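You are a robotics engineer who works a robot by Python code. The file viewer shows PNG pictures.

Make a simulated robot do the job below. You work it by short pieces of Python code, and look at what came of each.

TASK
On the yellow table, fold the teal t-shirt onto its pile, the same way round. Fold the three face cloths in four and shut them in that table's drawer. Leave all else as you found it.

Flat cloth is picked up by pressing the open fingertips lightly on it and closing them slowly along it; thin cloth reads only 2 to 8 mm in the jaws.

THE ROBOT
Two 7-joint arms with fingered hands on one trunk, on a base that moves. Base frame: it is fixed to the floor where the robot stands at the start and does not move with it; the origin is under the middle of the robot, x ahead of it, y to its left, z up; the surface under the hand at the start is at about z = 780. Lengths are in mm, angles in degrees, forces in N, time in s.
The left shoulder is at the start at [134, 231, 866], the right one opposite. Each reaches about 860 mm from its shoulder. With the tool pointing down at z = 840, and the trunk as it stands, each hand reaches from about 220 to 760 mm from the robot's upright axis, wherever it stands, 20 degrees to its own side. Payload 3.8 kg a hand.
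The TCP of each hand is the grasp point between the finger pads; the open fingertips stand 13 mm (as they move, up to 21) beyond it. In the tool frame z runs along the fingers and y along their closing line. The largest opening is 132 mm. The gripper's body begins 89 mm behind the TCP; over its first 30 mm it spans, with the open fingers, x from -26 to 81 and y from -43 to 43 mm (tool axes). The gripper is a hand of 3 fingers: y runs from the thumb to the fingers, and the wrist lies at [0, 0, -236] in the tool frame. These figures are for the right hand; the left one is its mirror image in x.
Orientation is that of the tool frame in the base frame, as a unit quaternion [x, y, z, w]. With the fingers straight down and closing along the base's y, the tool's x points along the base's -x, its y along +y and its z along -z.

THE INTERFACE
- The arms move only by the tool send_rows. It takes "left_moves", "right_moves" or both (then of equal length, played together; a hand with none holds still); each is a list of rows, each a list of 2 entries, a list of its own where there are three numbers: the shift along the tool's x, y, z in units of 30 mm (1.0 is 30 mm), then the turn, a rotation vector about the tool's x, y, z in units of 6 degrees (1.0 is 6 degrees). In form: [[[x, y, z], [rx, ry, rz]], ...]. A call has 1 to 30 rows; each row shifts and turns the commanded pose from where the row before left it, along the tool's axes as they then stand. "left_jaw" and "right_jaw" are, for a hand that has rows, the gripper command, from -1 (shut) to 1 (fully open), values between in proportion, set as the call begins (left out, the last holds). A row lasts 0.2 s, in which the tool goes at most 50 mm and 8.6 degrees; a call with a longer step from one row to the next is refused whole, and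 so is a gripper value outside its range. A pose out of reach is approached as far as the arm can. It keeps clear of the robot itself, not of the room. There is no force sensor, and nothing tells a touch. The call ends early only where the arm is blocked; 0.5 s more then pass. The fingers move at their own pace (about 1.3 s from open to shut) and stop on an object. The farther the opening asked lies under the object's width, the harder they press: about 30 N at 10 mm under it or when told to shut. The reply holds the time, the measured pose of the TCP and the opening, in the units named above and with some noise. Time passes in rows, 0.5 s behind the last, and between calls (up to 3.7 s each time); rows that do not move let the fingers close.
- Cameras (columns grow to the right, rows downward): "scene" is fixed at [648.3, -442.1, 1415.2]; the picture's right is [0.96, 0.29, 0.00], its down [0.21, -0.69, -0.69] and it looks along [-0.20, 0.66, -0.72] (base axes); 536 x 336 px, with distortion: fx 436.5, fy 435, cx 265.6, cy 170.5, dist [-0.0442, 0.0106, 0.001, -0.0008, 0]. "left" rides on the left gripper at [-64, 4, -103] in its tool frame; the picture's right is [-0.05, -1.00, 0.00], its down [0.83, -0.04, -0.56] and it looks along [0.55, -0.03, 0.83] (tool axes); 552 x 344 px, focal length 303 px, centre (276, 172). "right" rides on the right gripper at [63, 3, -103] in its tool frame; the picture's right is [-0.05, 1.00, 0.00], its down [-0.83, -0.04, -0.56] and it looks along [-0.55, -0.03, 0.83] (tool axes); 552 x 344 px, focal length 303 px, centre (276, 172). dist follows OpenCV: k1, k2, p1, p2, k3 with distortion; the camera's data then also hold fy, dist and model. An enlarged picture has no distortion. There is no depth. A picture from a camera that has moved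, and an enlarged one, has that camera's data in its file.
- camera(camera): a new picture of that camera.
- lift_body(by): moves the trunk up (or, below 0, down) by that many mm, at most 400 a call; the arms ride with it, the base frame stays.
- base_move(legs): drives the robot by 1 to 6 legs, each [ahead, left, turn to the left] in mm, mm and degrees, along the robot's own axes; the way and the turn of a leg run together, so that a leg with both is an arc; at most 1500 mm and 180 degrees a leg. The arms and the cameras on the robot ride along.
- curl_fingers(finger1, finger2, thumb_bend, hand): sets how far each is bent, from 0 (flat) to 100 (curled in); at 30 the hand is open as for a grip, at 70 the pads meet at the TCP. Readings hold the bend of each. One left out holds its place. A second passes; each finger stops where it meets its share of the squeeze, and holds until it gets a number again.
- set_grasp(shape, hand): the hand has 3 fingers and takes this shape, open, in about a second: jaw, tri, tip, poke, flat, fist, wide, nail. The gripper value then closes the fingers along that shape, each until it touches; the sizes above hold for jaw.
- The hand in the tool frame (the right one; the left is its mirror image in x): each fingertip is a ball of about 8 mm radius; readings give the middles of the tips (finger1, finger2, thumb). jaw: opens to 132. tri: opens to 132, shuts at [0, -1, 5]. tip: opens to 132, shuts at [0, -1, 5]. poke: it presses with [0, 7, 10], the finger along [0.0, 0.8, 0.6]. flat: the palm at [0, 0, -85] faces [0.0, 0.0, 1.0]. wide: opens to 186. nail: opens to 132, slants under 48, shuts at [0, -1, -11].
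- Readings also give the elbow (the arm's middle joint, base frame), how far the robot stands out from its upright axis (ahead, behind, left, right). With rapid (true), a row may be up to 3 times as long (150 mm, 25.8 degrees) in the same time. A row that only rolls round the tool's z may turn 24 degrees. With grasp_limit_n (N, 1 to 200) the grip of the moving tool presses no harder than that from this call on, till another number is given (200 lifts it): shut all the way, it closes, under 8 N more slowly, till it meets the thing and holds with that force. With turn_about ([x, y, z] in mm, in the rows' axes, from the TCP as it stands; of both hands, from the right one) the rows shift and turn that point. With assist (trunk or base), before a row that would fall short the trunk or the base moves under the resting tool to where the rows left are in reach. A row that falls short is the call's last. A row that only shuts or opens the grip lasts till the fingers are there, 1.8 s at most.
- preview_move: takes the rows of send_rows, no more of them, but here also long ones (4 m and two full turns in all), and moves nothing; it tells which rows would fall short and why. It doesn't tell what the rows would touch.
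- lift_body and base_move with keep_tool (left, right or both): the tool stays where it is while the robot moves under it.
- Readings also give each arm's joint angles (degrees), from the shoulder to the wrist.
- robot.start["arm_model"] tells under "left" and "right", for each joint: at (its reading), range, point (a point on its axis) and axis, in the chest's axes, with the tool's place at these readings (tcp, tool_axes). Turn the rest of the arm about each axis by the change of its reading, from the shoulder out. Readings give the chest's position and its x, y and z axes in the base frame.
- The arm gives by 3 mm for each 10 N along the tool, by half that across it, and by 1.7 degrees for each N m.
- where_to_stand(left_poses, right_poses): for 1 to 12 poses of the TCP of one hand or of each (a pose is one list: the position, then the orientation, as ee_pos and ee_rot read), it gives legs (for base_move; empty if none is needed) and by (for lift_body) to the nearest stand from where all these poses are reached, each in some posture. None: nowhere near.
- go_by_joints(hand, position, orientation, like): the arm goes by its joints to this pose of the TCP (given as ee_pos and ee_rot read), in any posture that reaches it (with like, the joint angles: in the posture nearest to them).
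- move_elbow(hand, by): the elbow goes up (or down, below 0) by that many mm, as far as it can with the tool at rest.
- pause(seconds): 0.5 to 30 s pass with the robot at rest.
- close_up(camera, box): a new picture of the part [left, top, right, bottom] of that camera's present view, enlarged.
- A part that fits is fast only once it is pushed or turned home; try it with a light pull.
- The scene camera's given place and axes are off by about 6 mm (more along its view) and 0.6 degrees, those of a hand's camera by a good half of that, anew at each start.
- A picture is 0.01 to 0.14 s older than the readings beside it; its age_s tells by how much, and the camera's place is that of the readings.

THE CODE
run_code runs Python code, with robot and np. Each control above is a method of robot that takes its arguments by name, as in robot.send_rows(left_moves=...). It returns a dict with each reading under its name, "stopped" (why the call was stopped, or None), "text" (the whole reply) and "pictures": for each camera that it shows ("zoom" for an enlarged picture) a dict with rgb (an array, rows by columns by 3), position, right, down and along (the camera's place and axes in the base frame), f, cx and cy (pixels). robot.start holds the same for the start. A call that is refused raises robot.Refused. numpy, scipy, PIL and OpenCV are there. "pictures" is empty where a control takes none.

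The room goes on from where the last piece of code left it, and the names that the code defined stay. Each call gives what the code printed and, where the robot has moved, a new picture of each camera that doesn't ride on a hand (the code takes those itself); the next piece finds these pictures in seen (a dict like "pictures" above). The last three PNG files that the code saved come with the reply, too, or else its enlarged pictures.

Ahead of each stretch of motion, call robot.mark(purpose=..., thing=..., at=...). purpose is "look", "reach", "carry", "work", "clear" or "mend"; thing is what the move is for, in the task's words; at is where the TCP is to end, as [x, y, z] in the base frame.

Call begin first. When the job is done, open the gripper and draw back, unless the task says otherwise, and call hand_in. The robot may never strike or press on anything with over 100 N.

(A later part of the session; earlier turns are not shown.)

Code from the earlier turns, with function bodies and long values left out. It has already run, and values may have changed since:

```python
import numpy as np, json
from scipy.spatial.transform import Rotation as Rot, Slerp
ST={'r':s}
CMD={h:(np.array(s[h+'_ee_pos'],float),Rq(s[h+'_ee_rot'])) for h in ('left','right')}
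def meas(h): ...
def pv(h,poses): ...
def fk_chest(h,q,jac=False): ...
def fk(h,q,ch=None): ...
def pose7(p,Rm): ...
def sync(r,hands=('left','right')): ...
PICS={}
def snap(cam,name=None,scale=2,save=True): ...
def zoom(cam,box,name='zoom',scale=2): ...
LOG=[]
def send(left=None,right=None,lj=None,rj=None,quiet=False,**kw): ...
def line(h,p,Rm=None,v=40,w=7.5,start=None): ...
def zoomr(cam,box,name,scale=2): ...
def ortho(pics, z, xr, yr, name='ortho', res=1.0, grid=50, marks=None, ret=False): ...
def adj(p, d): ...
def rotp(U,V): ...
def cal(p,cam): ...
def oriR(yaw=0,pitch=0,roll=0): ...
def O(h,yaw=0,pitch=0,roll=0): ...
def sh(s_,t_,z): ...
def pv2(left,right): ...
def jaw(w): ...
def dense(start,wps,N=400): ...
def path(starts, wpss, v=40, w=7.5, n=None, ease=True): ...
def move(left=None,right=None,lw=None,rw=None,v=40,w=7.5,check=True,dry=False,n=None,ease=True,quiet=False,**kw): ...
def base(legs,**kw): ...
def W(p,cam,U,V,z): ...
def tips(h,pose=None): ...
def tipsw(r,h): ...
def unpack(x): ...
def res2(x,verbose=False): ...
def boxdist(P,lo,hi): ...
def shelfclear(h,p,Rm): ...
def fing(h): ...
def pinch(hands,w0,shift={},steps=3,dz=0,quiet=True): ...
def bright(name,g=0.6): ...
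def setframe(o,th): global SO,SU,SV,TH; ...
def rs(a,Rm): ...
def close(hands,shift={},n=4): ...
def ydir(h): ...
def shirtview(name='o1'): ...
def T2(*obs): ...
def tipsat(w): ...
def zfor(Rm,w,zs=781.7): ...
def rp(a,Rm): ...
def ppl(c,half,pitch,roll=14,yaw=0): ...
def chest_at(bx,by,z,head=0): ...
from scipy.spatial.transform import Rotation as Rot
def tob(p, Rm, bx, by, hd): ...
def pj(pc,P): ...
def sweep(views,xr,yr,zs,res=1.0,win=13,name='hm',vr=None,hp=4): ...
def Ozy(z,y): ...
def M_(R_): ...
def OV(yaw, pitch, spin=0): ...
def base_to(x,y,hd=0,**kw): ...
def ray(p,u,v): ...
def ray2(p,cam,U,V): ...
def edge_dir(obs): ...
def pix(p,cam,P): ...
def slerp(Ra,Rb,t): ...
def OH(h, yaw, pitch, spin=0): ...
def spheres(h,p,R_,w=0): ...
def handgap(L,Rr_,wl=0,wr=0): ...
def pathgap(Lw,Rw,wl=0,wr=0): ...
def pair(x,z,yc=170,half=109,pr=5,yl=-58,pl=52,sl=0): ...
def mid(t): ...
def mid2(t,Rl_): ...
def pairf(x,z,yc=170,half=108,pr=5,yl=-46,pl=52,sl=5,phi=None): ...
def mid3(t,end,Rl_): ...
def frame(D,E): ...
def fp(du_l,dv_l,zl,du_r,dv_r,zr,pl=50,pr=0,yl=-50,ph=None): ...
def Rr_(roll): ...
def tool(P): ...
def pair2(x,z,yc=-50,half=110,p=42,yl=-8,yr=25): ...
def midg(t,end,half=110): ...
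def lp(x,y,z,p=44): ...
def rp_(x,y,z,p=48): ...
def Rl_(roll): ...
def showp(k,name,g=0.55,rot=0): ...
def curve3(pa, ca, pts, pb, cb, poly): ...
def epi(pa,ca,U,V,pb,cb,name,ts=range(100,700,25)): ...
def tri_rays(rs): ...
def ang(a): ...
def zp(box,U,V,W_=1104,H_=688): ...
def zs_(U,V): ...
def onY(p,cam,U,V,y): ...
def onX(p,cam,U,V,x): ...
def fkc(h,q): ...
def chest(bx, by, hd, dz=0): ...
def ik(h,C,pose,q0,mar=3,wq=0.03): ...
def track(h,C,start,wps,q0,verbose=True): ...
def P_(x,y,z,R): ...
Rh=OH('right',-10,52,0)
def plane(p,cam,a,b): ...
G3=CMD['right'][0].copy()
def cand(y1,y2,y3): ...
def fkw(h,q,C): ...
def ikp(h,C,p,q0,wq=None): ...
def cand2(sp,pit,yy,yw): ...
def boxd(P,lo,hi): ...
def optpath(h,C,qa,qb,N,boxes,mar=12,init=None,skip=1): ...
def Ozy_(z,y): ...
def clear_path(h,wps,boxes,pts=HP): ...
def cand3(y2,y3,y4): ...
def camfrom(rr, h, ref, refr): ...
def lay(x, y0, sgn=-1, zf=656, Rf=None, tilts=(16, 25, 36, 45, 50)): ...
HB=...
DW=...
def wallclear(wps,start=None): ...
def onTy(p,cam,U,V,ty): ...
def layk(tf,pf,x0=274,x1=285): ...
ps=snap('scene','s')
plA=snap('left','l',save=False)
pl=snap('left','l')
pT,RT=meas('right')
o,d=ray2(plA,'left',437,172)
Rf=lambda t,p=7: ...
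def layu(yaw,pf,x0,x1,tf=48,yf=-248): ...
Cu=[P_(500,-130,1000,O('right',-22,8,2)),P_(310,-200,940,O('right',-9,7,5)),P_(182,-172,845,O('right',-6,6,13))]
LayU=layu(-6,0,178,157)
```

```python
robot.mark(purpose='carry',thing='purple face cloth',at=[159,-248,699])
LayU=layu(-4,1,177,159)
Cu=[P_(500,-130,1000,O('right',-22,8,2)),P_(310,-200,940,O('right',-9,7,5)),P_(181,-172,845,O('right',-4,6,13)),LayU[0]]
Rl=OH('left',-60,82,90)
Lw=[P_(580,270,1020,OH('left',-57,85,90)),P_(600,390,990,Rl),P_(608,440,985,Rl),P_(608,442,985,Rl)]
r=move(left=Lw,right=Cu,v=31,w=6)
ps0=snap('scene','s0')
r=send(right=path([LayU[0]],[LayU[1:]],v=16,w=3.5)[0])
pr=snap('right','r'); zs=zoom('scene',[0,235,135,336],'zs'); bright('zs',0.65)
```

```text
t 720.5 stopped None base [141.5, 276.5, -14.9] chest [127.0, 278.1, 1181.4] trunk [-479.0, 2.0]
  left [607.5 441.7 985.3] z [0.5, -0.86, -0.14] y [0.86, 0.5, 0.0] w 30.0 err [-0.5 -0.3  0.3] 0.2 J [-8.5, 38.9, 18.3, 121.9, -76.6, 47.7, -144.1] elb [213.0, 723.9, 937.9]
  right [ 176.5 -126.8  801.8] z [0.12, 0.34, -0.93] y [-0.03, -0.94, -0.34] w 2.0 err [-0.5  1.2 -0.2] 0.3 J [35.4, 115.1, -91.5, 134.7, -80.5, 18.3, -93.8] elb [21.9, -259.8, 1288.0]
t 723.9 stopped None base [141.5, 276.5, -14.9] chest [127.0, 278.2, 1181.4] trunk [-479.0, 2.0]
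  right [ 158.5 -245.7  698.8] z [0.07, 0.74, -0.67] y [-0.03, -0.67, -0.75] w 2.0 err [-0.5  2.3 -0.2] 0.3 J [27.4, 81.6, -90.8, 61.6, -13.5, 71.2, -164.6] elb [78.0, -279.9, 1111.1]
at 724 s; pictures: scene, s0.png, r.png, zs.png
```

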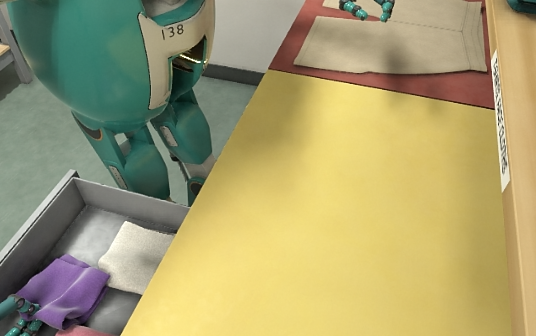

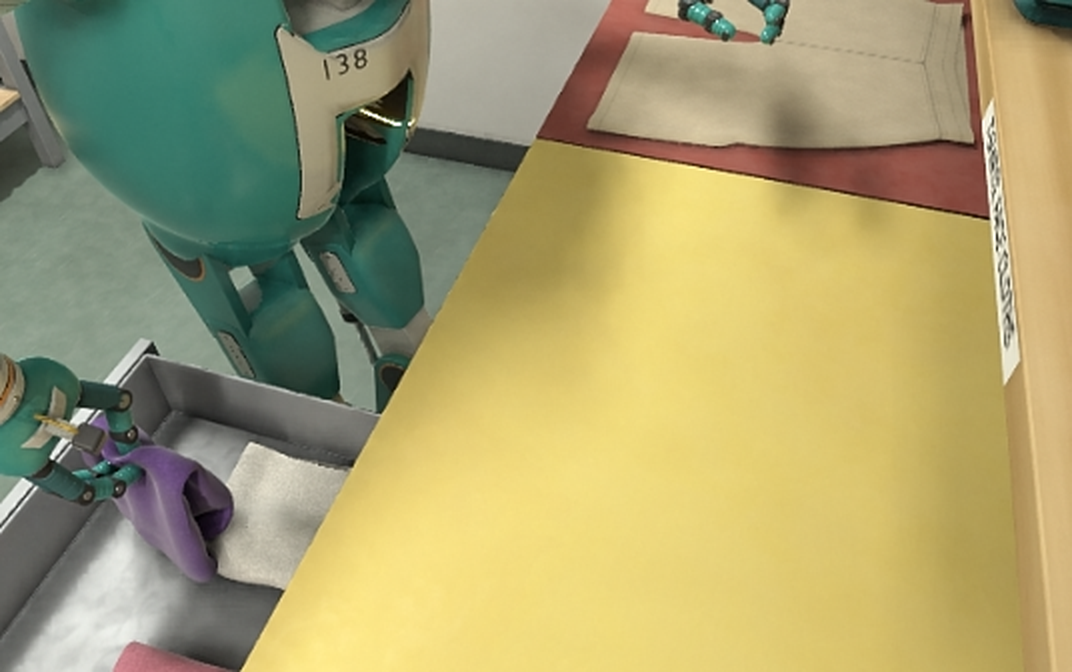

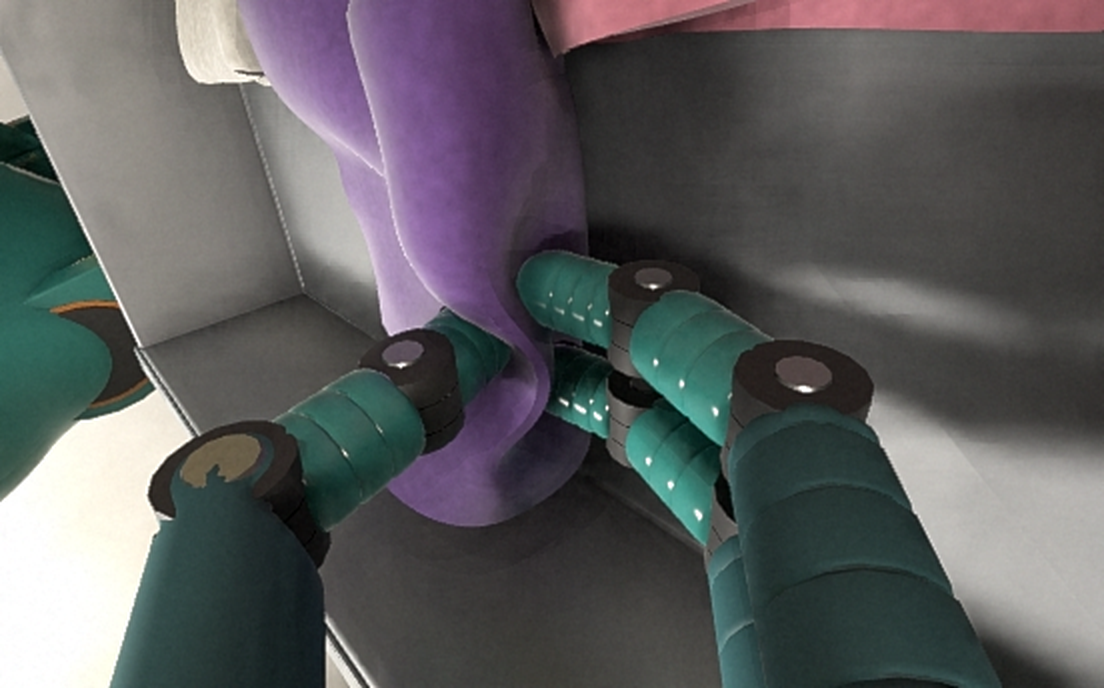

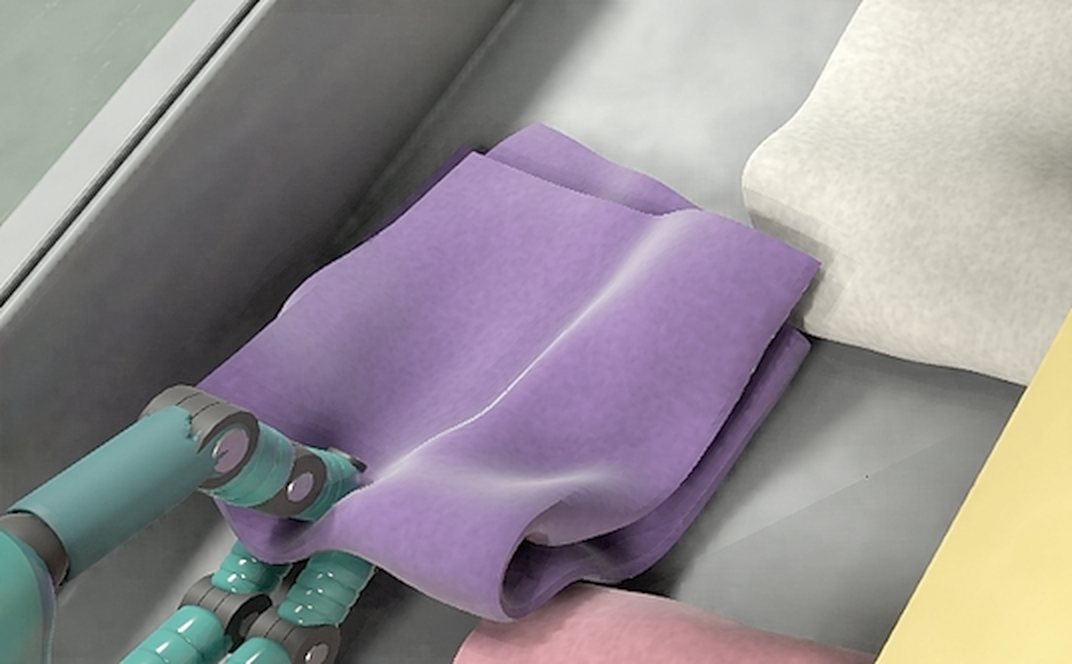

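```python
for nm,U,V,z in [('top inner',540,123,670),('top outer',472,152,680),('lower',466,148,662),('top fold c',821,264,695),('low fold c',808,340,668),('white roll base',810,338,664),('white roll base2',1020,385,664),('white near',745,185,690)]: print(nm,np.round(W(zs,'scene',U,V,z)))
Dr=[P_(158,-264,700,O('right',-4,1,44))]
Out=[P_(158,-274,705,O('right',-4,1,43)),P_(160,-289,720,O('right',-3,1,41)),P_(164,-300,750,O('right',-2,2,34)),P_(190,-290,820,O('right',0,4,18))]
print(wallclear(Dr),wallclear(Out,Dr[0])); move(right=Dr+Out,v=15,dry=True)
```

```text
top inner [ 118. -109.  670.]
top outer [ 112. -129.  680.]
lower [  96. -120.  662.]
top fold c [ 243. -138.  695.]
low fold c [ 237. -150.  668.]
white roll base [ 235. -147.  664.]
white roll base2 [ 302. -143.  664.]
white near [ 204. -119.  690.]
[ 13. 242.   6. 123.   4.] [ 11. 257.  11. 121.  11.]
PREVIEW 12 rows: every row is in reach
at 724 s; pictures: scene
```

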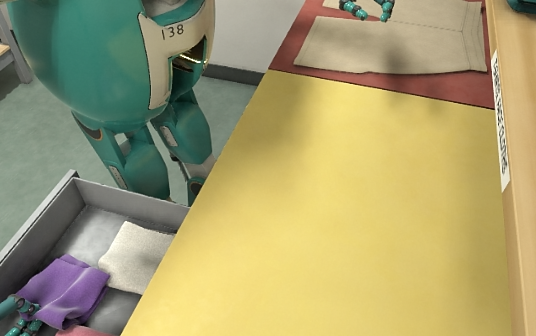

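```python
robot.mark(purpose='clear',thing='purple face cloth',at=[215,-270,850])
S0=P_(159,-250,702,O('right',-4,1,47))
Out=[P_(159,-263,704,O('right',-4,1,45)),P_(160,-284,718,O('right',-3,1,42)),P_(165,-298,748,O('right',-2,2,35)),P_(190,-295,805,O('right',0,5,20)),P_(222,-265,862,O('right',0,8,6))]
print(wallclear([S0]+Out)); P=path([S0],[Out],v=17,w=5)[0]; t=pv2(None,[S0]+P); print(t)
if 'every row' in t:
    r=send(right=[S0]*3+P,rj=jaw(32))
    pr=snap('right','r'); showp('r','r',0.7); zs=zoom('scene',[0,215,180,336],'zs'); bright('zs',0.7)
```

```text
[ 13. 242.   7. 120.   8.]
every row is in reach
t 727.9 stopped None base [141.5, 276.5, -14.9] chest [126.9, 278.2, 1181.5] trunk [-479.0, 2.0]
  right [ 221.7 -263.9  862. ] z [0.14, 0.1, -0.98] y [0.02, -0.99, -0.1] w 32.8 err [-0.3  1.1  0. ] 0.3 J [40.6, 123.3, -81.7, 123.1, -68.2, 31.1, -107.9] elb [6.0, -237.9, 1326.9]
at 728 s; pictures: scene, r.png, zs.png
```

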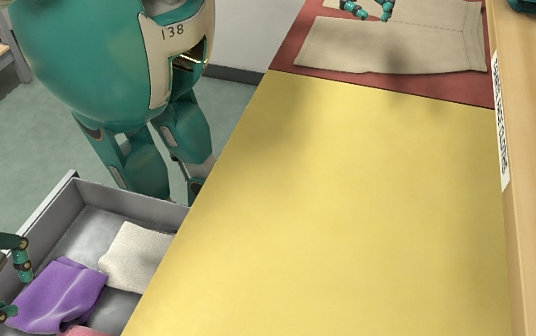

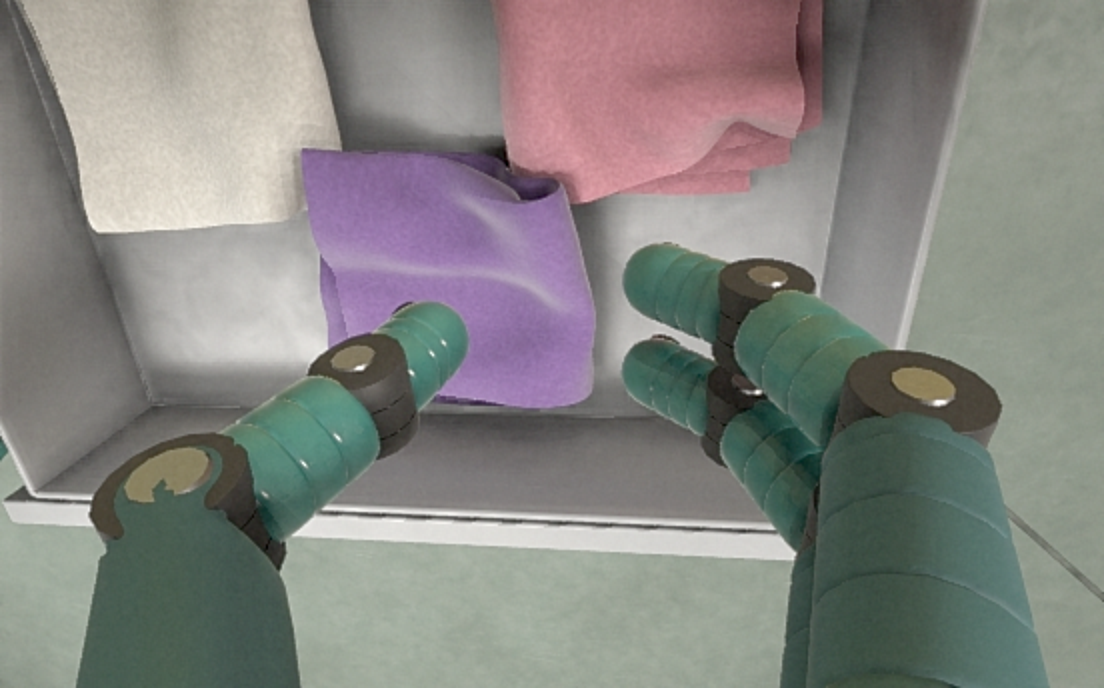

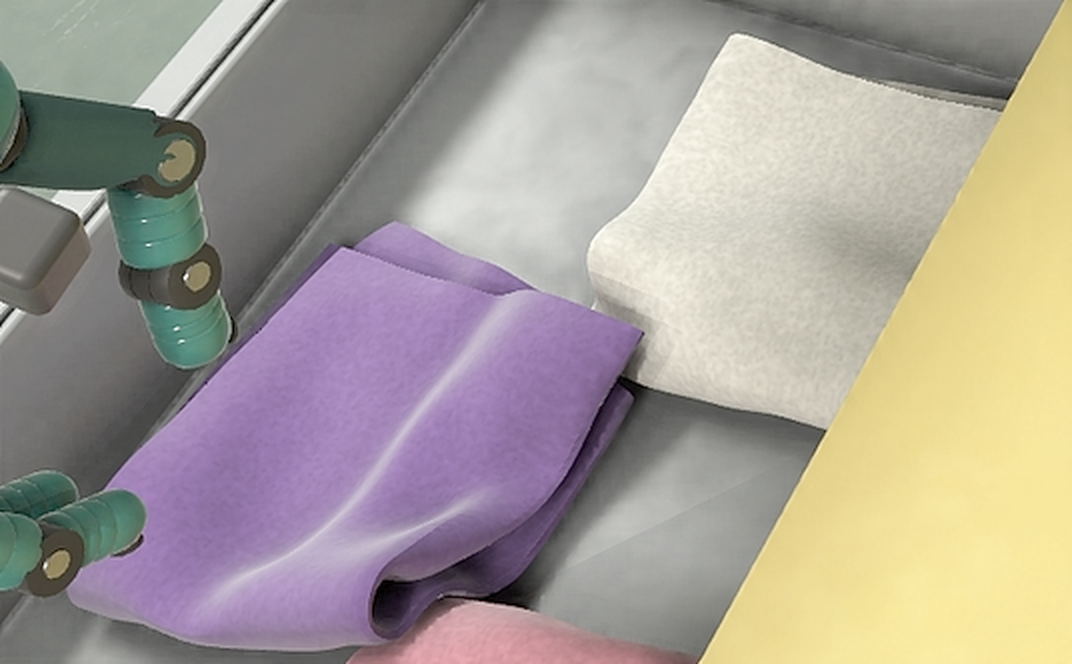

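```python
zr=zoom('right',[140,55,320,215],'zr'); bright('zr',0.7)
ps=snap('scene','s',save=False)
for nm,a,b in (('fold corner',(302,150),(644,333)),('roll end low',(560,183),(392,640)),('roll end top',(535,200),(378,578)),('hump end',(325,258),(525,290)),('low fold',(440,153),(634,396))):
    P,e=T2((pr,'right',*a),(zs,'scene',*b)); print(nm,np.round(P),np.round(e,1))
print(np.round(pr['position']))
```

```text
fold corner [ 242. -139.  702.] [4.1 4.1]
roll end low [ 222. -255.  693.] [3.4 3.4]
roll end top [ 219. -246.  717.] [3. 3.]
hump end [ 188. -134.  693.] [2.9 2.9]
low fold [ 239. -174.  679.] [17.7 17.7]
[ 269. -279.  973.]
at 728 s; pictures: zr.png
```

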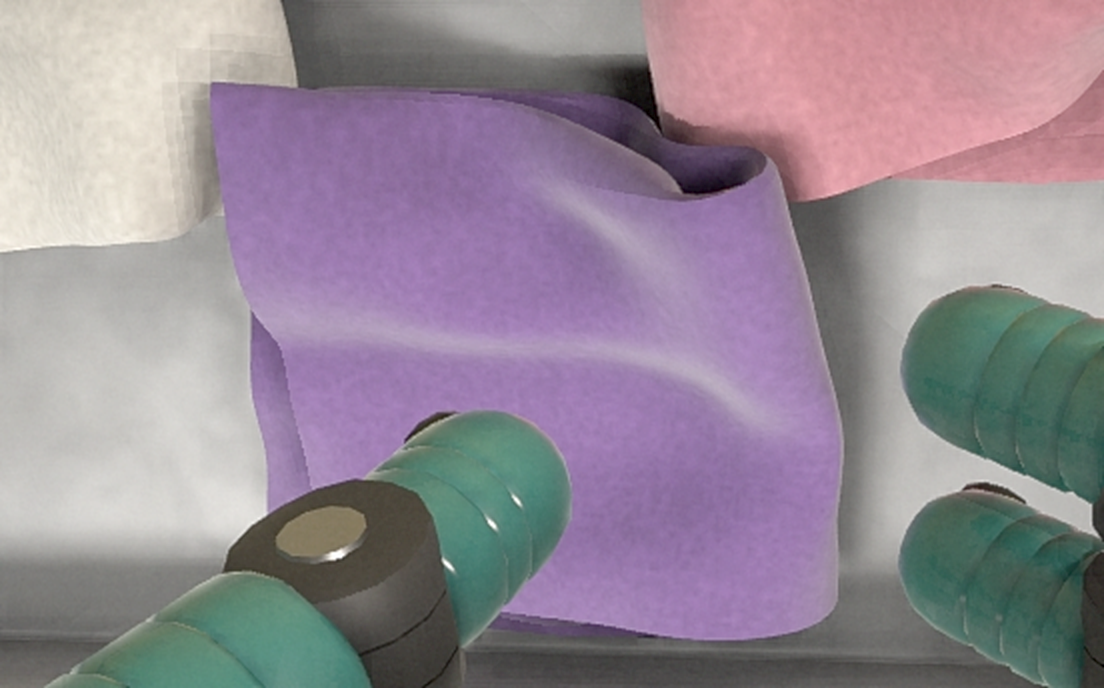

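```python
zr2=zoom('right',[300,0,460,120],'zr2'); bright('zr2',0.7)
for nm,U,V,z in [('top outer',795,137,676),('top inner',820,125,671),('lower inner',788,162,667),('lower outer',749,190,663),('roll near',585,201,690),('roll outer',505,100,680),('end far',820,3,671)]: print(nm,np.round(W(pr,'right',U,V,z)))
```

```text
top outer [ 239. -359.  676.]
top inner [ 244. -371.  671.]
lower inner [ 227. -360.  667.]
lower outer [ 213. -344.  663.]
roll near [ 214. -263.  690.]
roll outer [ 259. -226.  680.]
end far [ 293. -364.  671.]
at 728 s; pictures: zr2.png
```

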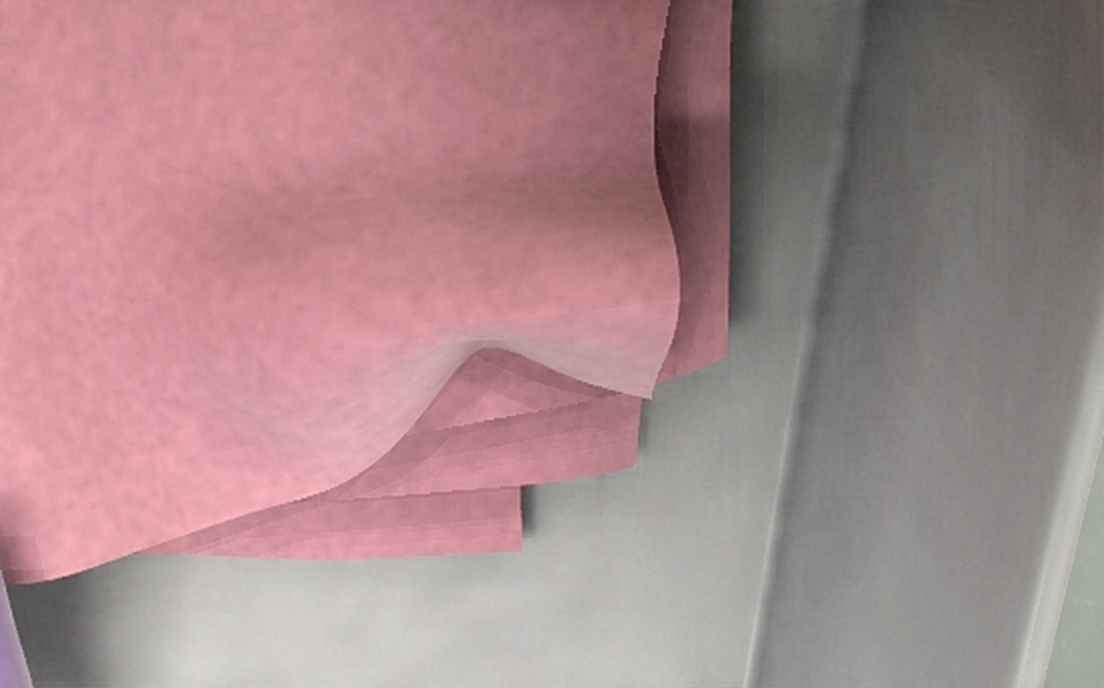

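```python
r1=robot.camera(camera='scene'); r2=robot.camera(camera='right')
from PIL import Image
Image.fromarray(r1['pictures']['scene']['rgb']).resize((1072,672)).save('/tmp/a_scene.png')
Image.fromarray(r2['pictures']['right']['rgb']).resize((1104,688)).save('/tmp/a_right.png')
print(r2['text'])
```

```text
taken
at 728 s; pictures: a_scene.png, a_right.png
```

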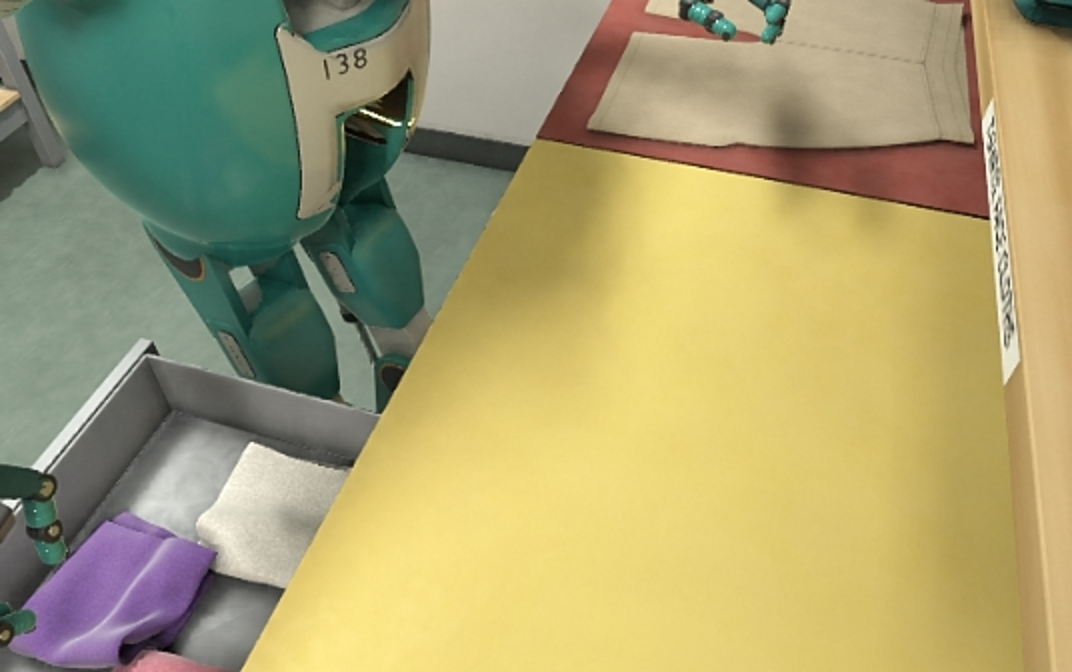

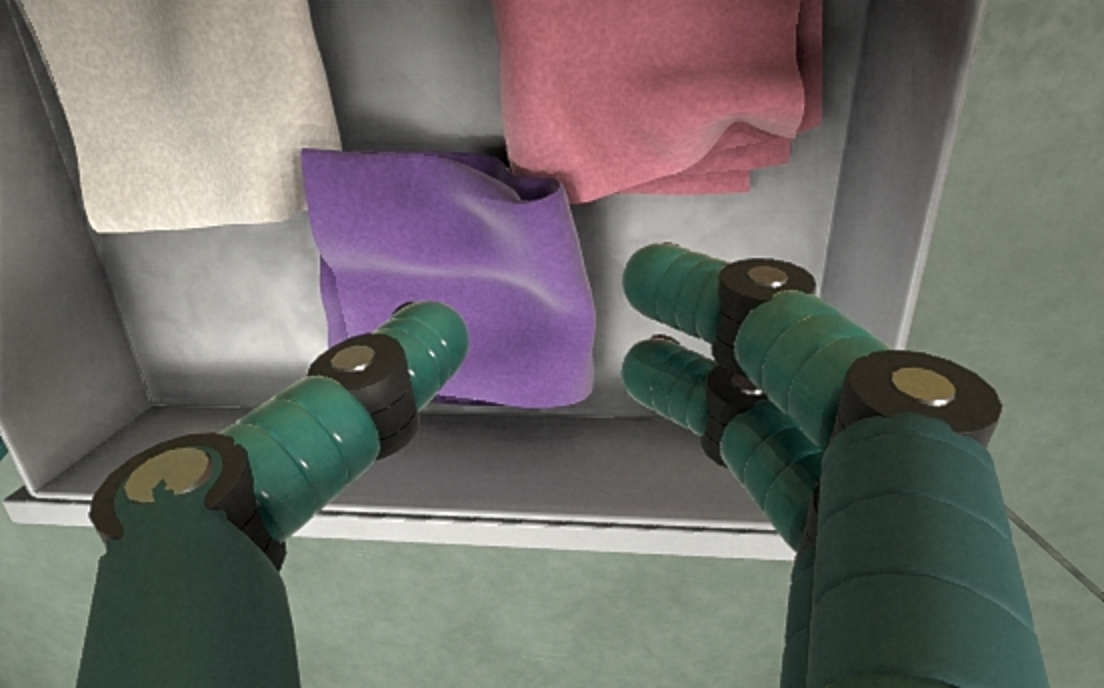

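```python
p=zoom('right',[230,0,440,131],'z_pink'); p2=zoom('right',[135,55,345,215],'z_purple'); p3=zoom('scene',[0,190,220,336],'z_scene')
print(ST['r']['text'])
```

```text
t: 727.9
left_ee_pos: [608.2, 441.8, 985.4]
left_ee_rot: [0.376, 0.654, -0.327, 0.569]
left_width: 30.0
left_shape: jaw
left_bend: [61.0, 61.0, 61.0]
left_fingertips: [[-11.7, 23.3, 5.3], [11.9, 23.1, 5.3], [0.6, -23.2, 4.4]]
left_joint angles: [-8.4, 39.0, 18.3, 121.8, -76.6, 47.8, -144.1]
left_elbow: [213.8, 724.0, 938.1]
right_ee_pos: [221.7, -263.9, 862.0]
right_ee_rot: [0.996, 0.004, 0.072, -0.052]
right_width: 32.8
right_shape: jaw
right_bend: [60.0, 60.0, 60.0]
right_fingertips: [[12.4, 24.0, 5.2], [-11.9, 23.4, 5.2], [-0.2, -25.7, 3.7]]
right_joint angles: [40.6, 123.3, -81.7, 123.1, -68.2, 31.1, -107.9]
right_elbow: [6.0, -237.9, 1326.9]
right joints allow a turn about the tool's z of: [360.0, -60.0]
trunk travel left (down, up): [-479.0, 2.0]
robot x, y, heading: [141.5, 276.5, -14.9]
stands out: [440.0, 280.0, 530.0, 610.0]
chest position: [126.9, 278.2, 1181.5]
chest axes: [[0.9574, -0.2558, -0.134], [0.2581, 0.9661, 0.0], [0.1294, -0.0346, 0.991]]
at 728 s; pictures: z_pink.png, z_purple.png, z_scene.png
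```

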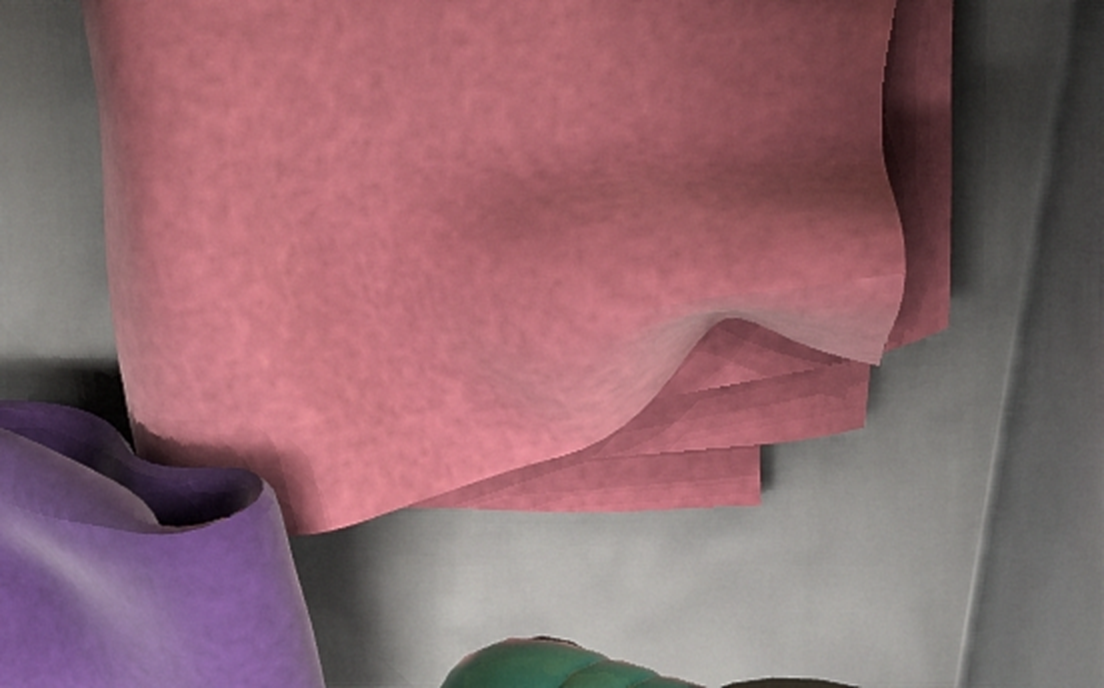

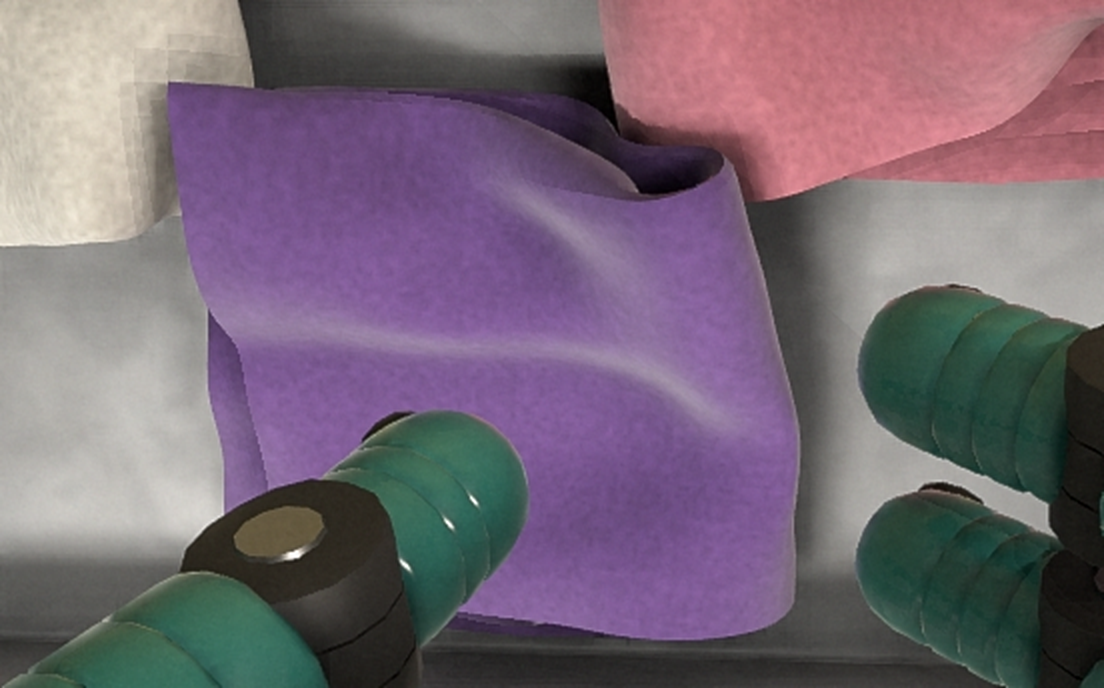

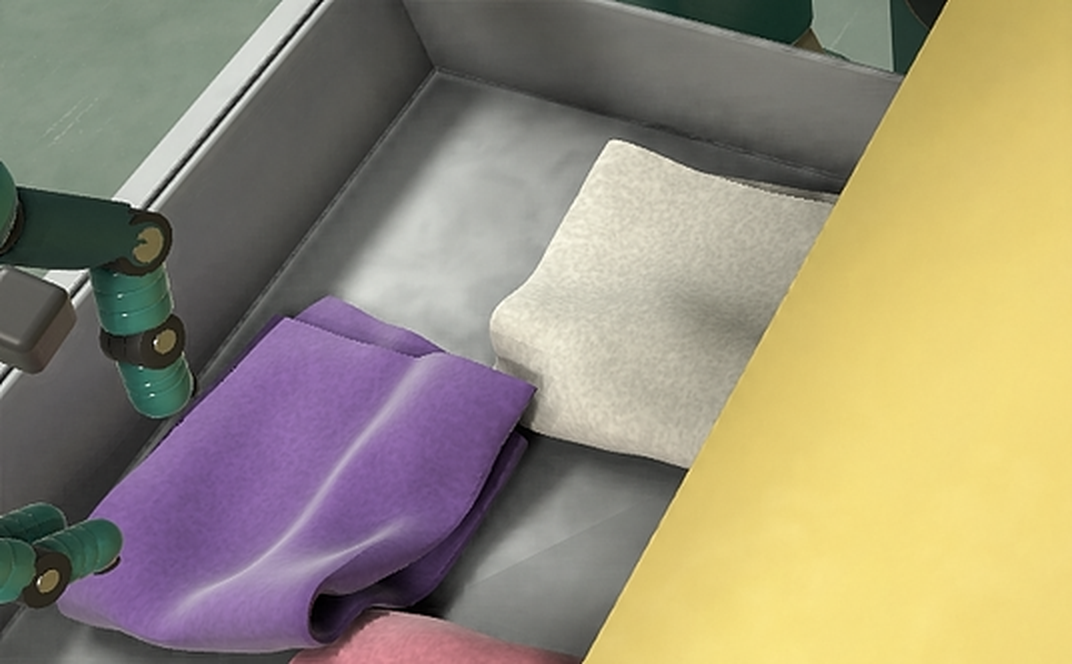

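```python
print(DW)
print([ (j['range']) for j in robot.start['arm_model']['right']['joints']] if 'joints' in robot.start['arm_model']['right'] else robot.start['arm_model']['right'])
for pit in (8,30,50):
    R=O('right',0,pit,0); print(pit,np.round(R.as_matrix().T,2))
for y,pit in ((-290,50),(-290,44),(-230,50),(-190,50)):
    wps=[P_(70,y+10,822,O('right',0,22,4)),P_(12,y,768,O('right',0,pit-10,1)),P_(24,y,716,O('right',0,pit,0)),P_(345,y,716,O('right',0,pit,0))]
    print(y,pit); move(right=wps,dry=True)
    print(wallclear(wps[:3]))
```

```text
[((62, -415, 600), (400, -399, 756), 0), ((62, 19, 600), (400, 35, 756), 0), ((62, -415, 600), (84, 35, 757), 0), ((360, -480, 752), (1060, 470, 781), 0), ((62, -415, 600), (400, 35, 662), 0)]
{'at': [152.85, 78.55, -59.11, 115.51, 130.18, -114.98, -6.95], 'range': [[-66.0, 170.0], [-23.0, 147.0], [-147.0, 147.0], [2.0, 144.0], [-164.0, 164.0], [-115.0, 115.0], [-172.0, 172.0]], 'point': [[20.0, -173.9, 0.0], [29.3, -231.5, 36.8], [50.5, -300.4, 101.3], [96.5, -441.7, 273.8], [82.2, -366.3, 337.5], [42.5, -183.7, 415.0], [79.2, -184.0, 374.0]], 'axis': [[0.0, -0.9553, 0.2955], [0.8898, -0.1348, -0.4359], [0.2187, -0.7124, 0.6668], [-0.9692, -0.2378, 0.0638], [-0.1963, 0.9027, 0.383], [0.7389, -0.1206, 0.6629], [0.6671, -0.0068, -0.7449]], 'slides': [False, False, False, False, False, False, False], 'tcp': [200.1, -185.3, 238.9], 'tool_axes': [[-0.7449, -0.0004, -0.6671], [0.0042, 1.0, -0.0053], [0.6671, -0.0068, -0.7449]]}
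8 [[ 1.   0.   0.1]
 [ 0.  -1.   0. ]
 [ 0.1  0.  -1. ]]
30 [[ 0.9  0.   0.5]
 [ 0.  -1.   0. ]
 [ 0.5  0.  -0.9]]
50 [[ 0.6  0.   0.8]
 [ 0.  -1.   0. ]
 [ 0.8  0.  -0.6]]
-290 50
PREVIEW 17 rows: right hand would fall short: row 5, 6, 7, 8, 9, 10, 11, 12, 13, 14, 15, 16 (row 5: joint 2, 3, 7 at its end (1 is at the shoulder); short by 13.0 mm and 2.0 degrees; another posture of the arm reaches the last pose; with assist the robot looks for a place from which the rows are in reach)
[ 64. 248.  29. 158.  55.]
-290 44
PREVIEW 17 rows: right hand would fall short: row 5, 6, 7, 8, 9, 10, 12, 14, 15, 16 (row 5: joint 2, 3, 7 at its end (1 is at the shoulder); short by 8.0 mm and 1.0 degrees; another posture of the arm reaches the last pose; with assist the robot looks for a place from which the rows are in reach)
[ 61. 247.  30. 158.  54.]
-230 50
PREVIEW 18 rows: right hand would fall short: row 6, 7, 8, 9, 10, 12 (row 6: joint 2, 3, 7 at its end (1 is at the shoulder); short by 36.0 mm and 7.0 degrees; another posture of the arm reaches the last pose; with assist the robot looks for a place from which the rows are in reach)
[113. 189.  29. 157.  55.]
-190 50
PREVIEW 18 rows: right hand would fall short: row 6, 7, 8, 9, 10 (row 6: joint 2, 3 at its end (1 is at the shoulder); short by 32.0 mm and 6.0 degrees; another posture of the arm reaches the last pose; with assist the robot looks for a place from which the rows are in reach)
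[138. 151.  29. 156.  55.]
at 728 s; pictures: scene
```

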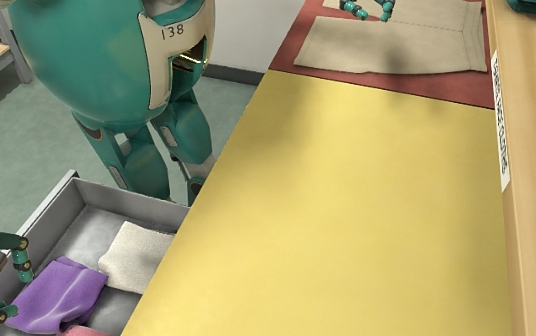

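```python
print(np.round(OH('right',0,8,90).as_matrix().T,2)); print(np.round(OH('right',-10,52,0).as_matrix().T,2))
def mid(Ra,Rb,f): return Slerp([0,1],Rot.concatenate([Ra,Rb]))(f)
def pushpath(y,Rs,Re,z=718):
    R0=CMD['right'][1]
    return [P_(75,y,822,mid(R0,Rs,.45)),P_(14,y,772,mid(R0,Rs,.8)),P_(24,y,z,Rs),P_(345,y,z,Re)]
def pvtxt(wps):
    P=path([CMD['right']],[wps],40,7.5,None,True)[0]
    return len(P),pv2(None,P[-30:])
for y in (-300,-340):
  for yaw,pit,sp in ((-30,45,20),(-30,45,45),(-20,40,45),(-30,40,60),(-15,35,60),(-20,45,20),(0,25,90),(-20,30,70)):
    Rs=OH('right',yaw,pit,sp)
    n,t=pvtxt(pushpath(y,Rs,Rs))
    print(y,yaw,pit,sp,n,t[:170].replace('\n',' '))
```

```text
[[ 1.   0.   0.1]
 [ 0.  -1.   0. ]
 [ 0.1  0.  -1. ]]
[[ 0.2  1.  -0. ]
 [ 0.6 -0.1  0.8]
 [ 0.8 -0.1 -0.6]]
-300 -30 45 20 18 right hand would fall short: row 15, 16, 18 (row 15: joint 3, 7 at its end (1 is at the shoulder); short by 20.0 mm and 1.0 degrees; another posture of the arm reaches th
-300 -30 45 45 17 right hand would fall short: row 5, 6, 7, 8, 9, 13, 14, 15, 16, 17 (row 5: joint 2, 3, 7 at its end (1 is at the shoulder); short by 9.0 mm and 2.0 degrees; another postu
-300 -20 40 45 17 right hand would fall short: row 5, 6, 7, 8, 9, 13, 14, 15, 16, 17 (row 5: joint 2, 3, 7 at its end (1 is at the shoulder); short by 5.0 mm and 1.0 degrees; another postu
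-300 -30 40 60 17 right hand would fall short: row 6, 7, 8, 9, 13, 15, 16, 17 (row 6: joint 3, 7 at its end (1 is at the shoulder); short by 40.0 mm and 6.0 degrees; another posture of the
-300 -15 35 60 17 right hand would fall short: row 6, 7, 8, 9, 14, 16, 17 (row 6: joint 2, 3, 7 at its end (1 is at the shoulder); short by 37.0 mm and 5.0 degrees; another posture of the 
-300 -20 45 20 19 right hand would fall short: row 6, 7, 8, 9, 10, 15 (row 6: joint 2, 3, 7 at its end (1 is at the shoulder); short by 23.0 mm and 6.0 degrees; another posture of the arm 
-300 0 25 90 17 right hand would fall short: row 6, 7, 8 (row 6: joint 3, 7 at its end (1 is at the shoulder); short by 23.0 mm and 2.0 degrees; another posture of the arm reaches the la
-300 -20 30 70 17 right hand would fall short: row 6, 7, 8, 15, 16, 17 (row 6: joint 3, 7 at its end (1 is at the shoulder); short by 27.0 mm and 3.0 degrees; another posture of the arm re
-340 -30 45 20 18 right hand would fall short: row 6, 7, 8, 9, 10, 14, 15, 16, 17, 18 (row 6: joint 2, 3, 7 at its end (1 is at the shoulder); short by 22.0 mm and 5.0 degrees; another pos
-340 -30 45 45 18 right hand would fall short: row 6, 7, 8, 9, 14 (row 6: joint 2, 3, 7 at its end (1 is at the shoulder); short by 24.0 mm and 4.0 degrees; another posture of the arm reac
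-340 -20 40 45 18 right hand would fall short: row 6, 7, 8, 9, 10 (row 6: joint 2, 3, 7 at its end (1 is at the shoulder); short by 22.0 mm and 4.0 degrees; another posture of the arm reac
-340 -30 40 60 17 right hand would fall short: row 6, 7, 8, 9, 14, 15, 16, 17 (row 6: joint 3, 7 at its end (1 is at the shoulder); short by 31.0 mm and 4.0 degrees; another posture of the
-340 -15 35 60 17 right hand would fall short: row 6, 7, 8, 9, 10 (row 6: joint 2, 3, 7 at its end (1 is at the shoulder); short by 28.0 mm and 4.0 degrees; another posture of the arm reac
-340 -20 45 20 19 right hand would fall short: row 6, 7, 8, 9, 10, 11, 14, 15 (row 6: joint 2, 3, 7 at its end (1 is at the shoulder); short by 23.0 mm and 6.0 degrees; another posture of 
-340 0 25 90 17 right hand would fall short: row 6, 7, 8, 9 (row 6: joint 3, 7 at its end (1 is at the shoulder); short by 19.0 mm and 1.0 degrees; another posture of the arm reaches the
-340 -20 30 70 17 right hand would fall short: row 6, 7, 8, 9 (row 6: joint 3, 7 at its end (1 is at the shoulder); short by 20.0 mm and 2.0 degrees; another posture of the arm reaches the
at 728 s; pictures: scene
```

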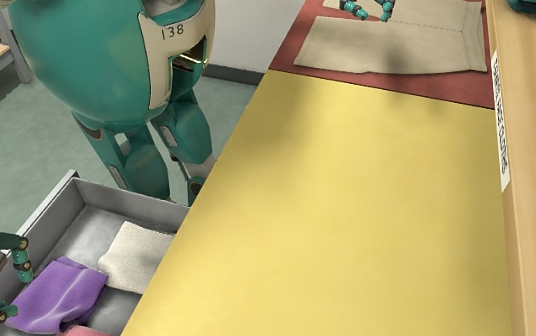

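```python
for i,r in enumerate(LOG):
    p=np.array(r['right_ee_pos'])
    if p[2]<830 and p[0]<345 and (p[0]<100 or abs(p[2]-690)<12):
        print(i,r.get('t'),np.round(p),np.round(r['right_joint angles']),np.round(r['right_elbow']),r.get('robot x, y, heading'),np.round(r['chest position']))
c=cand3(-300,-345,-345)
rev=[c[4],c[3],c[2],c[1],c[0],(G3,Rh)]
print(pvtxt(rev))
print(pvtxt(rev[1:]))
```

```text
174 590.8 [ 332. -189.  689.] [ -27.   42.   -8.  110. -164.   16. -159.] [-112. -123.  976.] [141.5, 276.5, -14.9] [ 127.  278. 1182.]
175 592.3 [ 331. -189.  691.] [ -28.   42.   -7.  110. -164.   16. -159.] [-114. -124.  978.] [141.5, 276.5, -14.9] [ 127.  278. 1182.]
176 595.6 [ 131. -188.  685.] [ -54.   46.   -5.  104. -162.  -14. -163.] [-204.  -91. 1081.] [141.5, 276.5, -14.9] [ 127.  278. 1182.]
177 597.5 [  72. -187.  683.] [ -58.   46.   -6.   98. -162.  -25. -163.] [-215.  -82. 1099.] [141.5, 276.5, -14.9] [ 127.  278. 1182.]
178 599.0 [  33. -186.  682.] [ -60.   48.   -9.   93. -158.  -33. -166.] [-215.  -87. 1111.] [141.5, 276.5, -14.9] [ 128.  278. 1181.]
191 643.5 [ 176. -224.  699.] [  21.   80.  -74.   66.  -28.   72. -155.] [  67. -277. 1103.] [141.5, 276.5, -14.9] [ 127.  278. 1182.]
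192 644.9 [ 183. -247.  699.] [  22.   79.  -73.   60.  -29.   74. -155.] [  73. -276. 1097.] [141.5, 276.5, -14.9] [ 127.  278. 1182.]
199 668.7 [ 274. -112.  701.] [   2.   69.  -33.   87.  -57.   64. -130.] [  21. -250. 1044.] [141.5, 276.5, -14.9] [ 127.  278. 1182.]
206 693.7 [ 285. -244.  700.] [  14.   79.  -58.  121. -164.   68.  -31.] [  52. -273. 1093.] [141.5, 276.5, -14.9] [ 127.  278. 1182.]
208 699.7 [ 174. -267.  685.] [  12.   96.  -69.  101.  -73.   24. -116.] [  34. -282. 1188.] [141.5, 276.5, -14.9] [ 127.  278. 1182.]
209 701.8 [ 173. -267.  684.] [  12.   96.  -69.  101.  -74.   24. -116.] [  34. -282. 1187.] [141.5, 276.5, -14.9] [ 127.  278. 1182.]
214 723.9 [ 158. -246.  699.] [  27.   82.  -91.   62.  -14.   71. -165.] [  78. -280. 1111.] [141.5, 276.5, -14.9] [ 127.  278. 1181.]
(21, 'every row is in reach')
(20, 'right hand would fall short: row 16, 17, 18, 19 (row 16: joint 3, 7 at its end (1 is at the shoulder); short by 6.0 mm and 2.0 degrees; another posture of the arm reaches the last pose; with assist the robot looks for a place from which the rows are in reach)')
at 728 s; pictures: scene
```

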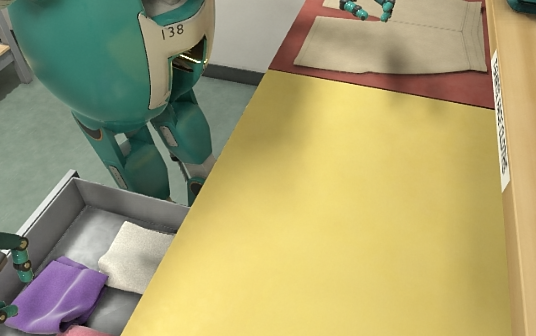

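```python
print(G3, np.round(Rh.as_matrix().T,2))
print(HB.shape, HB.min(0), HB.max(0))
c=cand3(-300,-345,-345)
def pvlong(wps,v=40,w=7.5):
    P=path([CMD['right']],[wps],v,w,None,True)[0]; N=len(P); k=int(np.ceil(N/30))
    return N,pv2(None,(P[k-1::k]+([P[-1]] if N%k else []))[-30:])
Rp=c[1][1]
opts={
 'handle':[c[4],c[3],c[2],c[1],c[0],(G3,Rh),P_(331,-189,691,Rh)],
 'p1':[c[4],c[3],c[2],P_(20,-295,718,Rp),P_(345,-295,718,OH('right',-12,50,25))],
 'p2':[c[4],c[3],P_(5,-310,755,c[2][1]),P_(20,-295,718,OH('right',-12,46,20)),P_(345,-295,718,OH('right',-12,46,20))],
 'p3':[c[4],c[3],P_(5,-310,755,c[2][1]),P_(20,-295,718,OH('right',-12,46,35)),P_(345,-295,718,OH('right',-12,46,35))],
 'p4':[c[4],c[3],P_(5,-310,755,c[2][1]),P_(20,-295,718,OH('right',-12,50,5)),P_(345,-295,718,OH('right',-12,50,5))],
}
for k,wp in opts.items():
    print(k,pvlong(wp)); 
    p,Rm=wp[-1]; H=p+Rm.apply(HB)
    print('   table clear at the end',np.round(boxd(H,(360,-480,752),(1060,470,781)).min()),' approach',wallclear(wp[:-1]))
```

```text
[  31.2 -187.   682.2] [[ 0.2  1.  -0. ]
 [ 0.6 -0.1  0.8]
 [ 0.8 -0.1 -0.6]]
(44, 3) [ -62.  -66. -236.] [83. 66. 12.]
handle (28, 'every row is in reach')
   table clear at the end 10.0  approach [ 45. 127.   2. 151.  38.]
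p1 (24, 'every row is in reach')
   table clear at the end -1.0  approach [ 45. 234.  19. 151.  59.]
p2 (26, 'every row is in reach')
   table clear at the end -1.0  approach [ 45. 235.  15. 151.  58.]
p3 (24, 'every row is in reach')
   table clear at the end 4.0  approach [ 45. 243.  20. 151.  56.]
p4 (28, 'every row is in reach')
   table clear at the end -5.0  approach [ 45. 231.  14. 151.  58.]
at 728 s; pictures: scene
```

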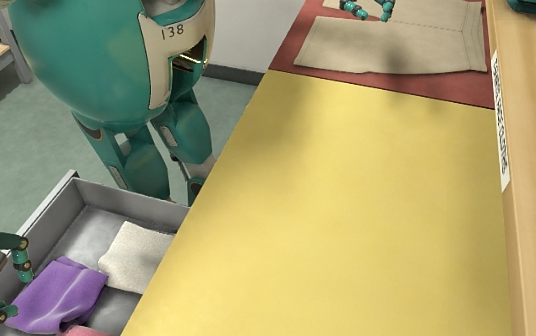

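```python
for i in range(171,181):
    r=LOG[i]; print(i,r['t'],np.round(r['right_ee_pos'],1),np.round(r['right_ee_rot'],3),r['right_width'],r.get('right_shape'))
print(np.round(Rh.as_quat(),3))
print([np.round(x[0]) for x in c[:5]])
print([k for k in PICS.keys()][-60:])
```

```text
171 575.0 [ 624.1 -226.1  814.7] [0.5 0.8 0.3 0.2] 0.0 jaw
172 577.7 [ 539.4 -226.   899.9] [0.5 0.8 0.3 0.2] 26.9 jaw
173 589.0 [ 257.1 -176.2  761.1] [0.7 0.6 0.3 0.3] 44.5 jaw
174 590.8 [ 332.4 -188.8  689.3] [0.7 0.6 0.3 0.3] 35.1 jaw
175 592.3 [ 331.  -189.2  690.9] [0.7 0.6 0.3 0.3] 5.1 jaw
176 595.6 [ 131.2 -187.6  684.8] [0.7 0.6 0.3 0.3] 1.2 jaw
177 597.5 [  72.4 -186.8  683. ] [0.7 0.6 0.3 0.3] 0.0 jaw
178 599.0 [  32.7 -186.2  681.6] [0.7 0.6 0.3 0.3] 0.0 jaw
179 606.7 [ 645.1 -117.1  844.8] [ 1. -0.  0. -0.] 42.1 jaw
180 608.1 [ 647.1 -114.6  801. ] [ 1. -0.  0. -0.] 78.8 jaw
[0.7 0.6 0.3 0.3]
[array([  15., -166.,  684.]), array([  -5., -245.,  712.]), array([   0., -300.,  752.]), array([  40., -345.,  795.]), array([ 190., -345.,  825.])]
['Z2a', 'Z2b', 'Z2c', 'L2', 'R2b', 'Za', 'Zb', 'Zc', 'La', 'Ra', 'Lb', 'Rb', 'z1', 'z2', 'z3', 'Sx', 'tmp', 'L5', 's', 'l', 'r', 'z', 'shelfR0', 'shelfR1', 'shelfR2', 'shelfL2', 'zR', 'zL', 'shelfR3', 'zR3', 'r0', 'zl', 'zs', 'zr', 'l0', 'pkL', 'pkR', 'pL', 'pR', 'uR', 'uL', 'pkR2', 'z0', 'uR2w', 'uR2', 'uR3', 's0', 'start_left', 'start_right', 'hdl0', 'hdl1', 'zw', 'zw2', 'zl2', 'zr2', 'zp', 'zp2', 'z_pink', 'z_purple', 'z_scene']
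at 728 s; pictures: none, as the robot has not moved
```

```python
Rp=OH('right',-12,48,32)
tp=np.array([[12,8,5],[-12,8,5],[0,-9,4]]); ext=Rp.apply(tp)[:,0].max()+8; print('tip extent',ext,np.round(Rp.apply(tp)))
yP,zP=-312,688
wp=[c[4],c[3],P_(4,-322,750,c[2][1]),P_(24,yP,zP,Rp)]
end=P_(364-ext,yP,zP,Rp)
print(pvlong(wp+[end]))
print('approach',wallclear(wp))
H=end[0]+Rp.apply(HB); print('table',boxd(H,(360,-480,752),(1060,470,781)).min())
P=path([CMD['right']],[wp+[P_(65-ext,yP,zP,Rp)]],v=8,w=2,ease=False)[0]
print('bar',min(boxd(p+Rm.apply(HB),(20,-265,678),(65,-115,700)).min() for p,Rm in P))
```

```text
tip extent 21.47142213603515 [[ 13.   3.   6.]
 [  1. -15.  -3.]
 [ -1.   5.  -8.]]
(25, 'every row is in reach')
approach [ 45. 252.  15. 151.  41.]
table -0.9815625419328171
bar 16.742369723009624
at 728 s; pictures: scene
```

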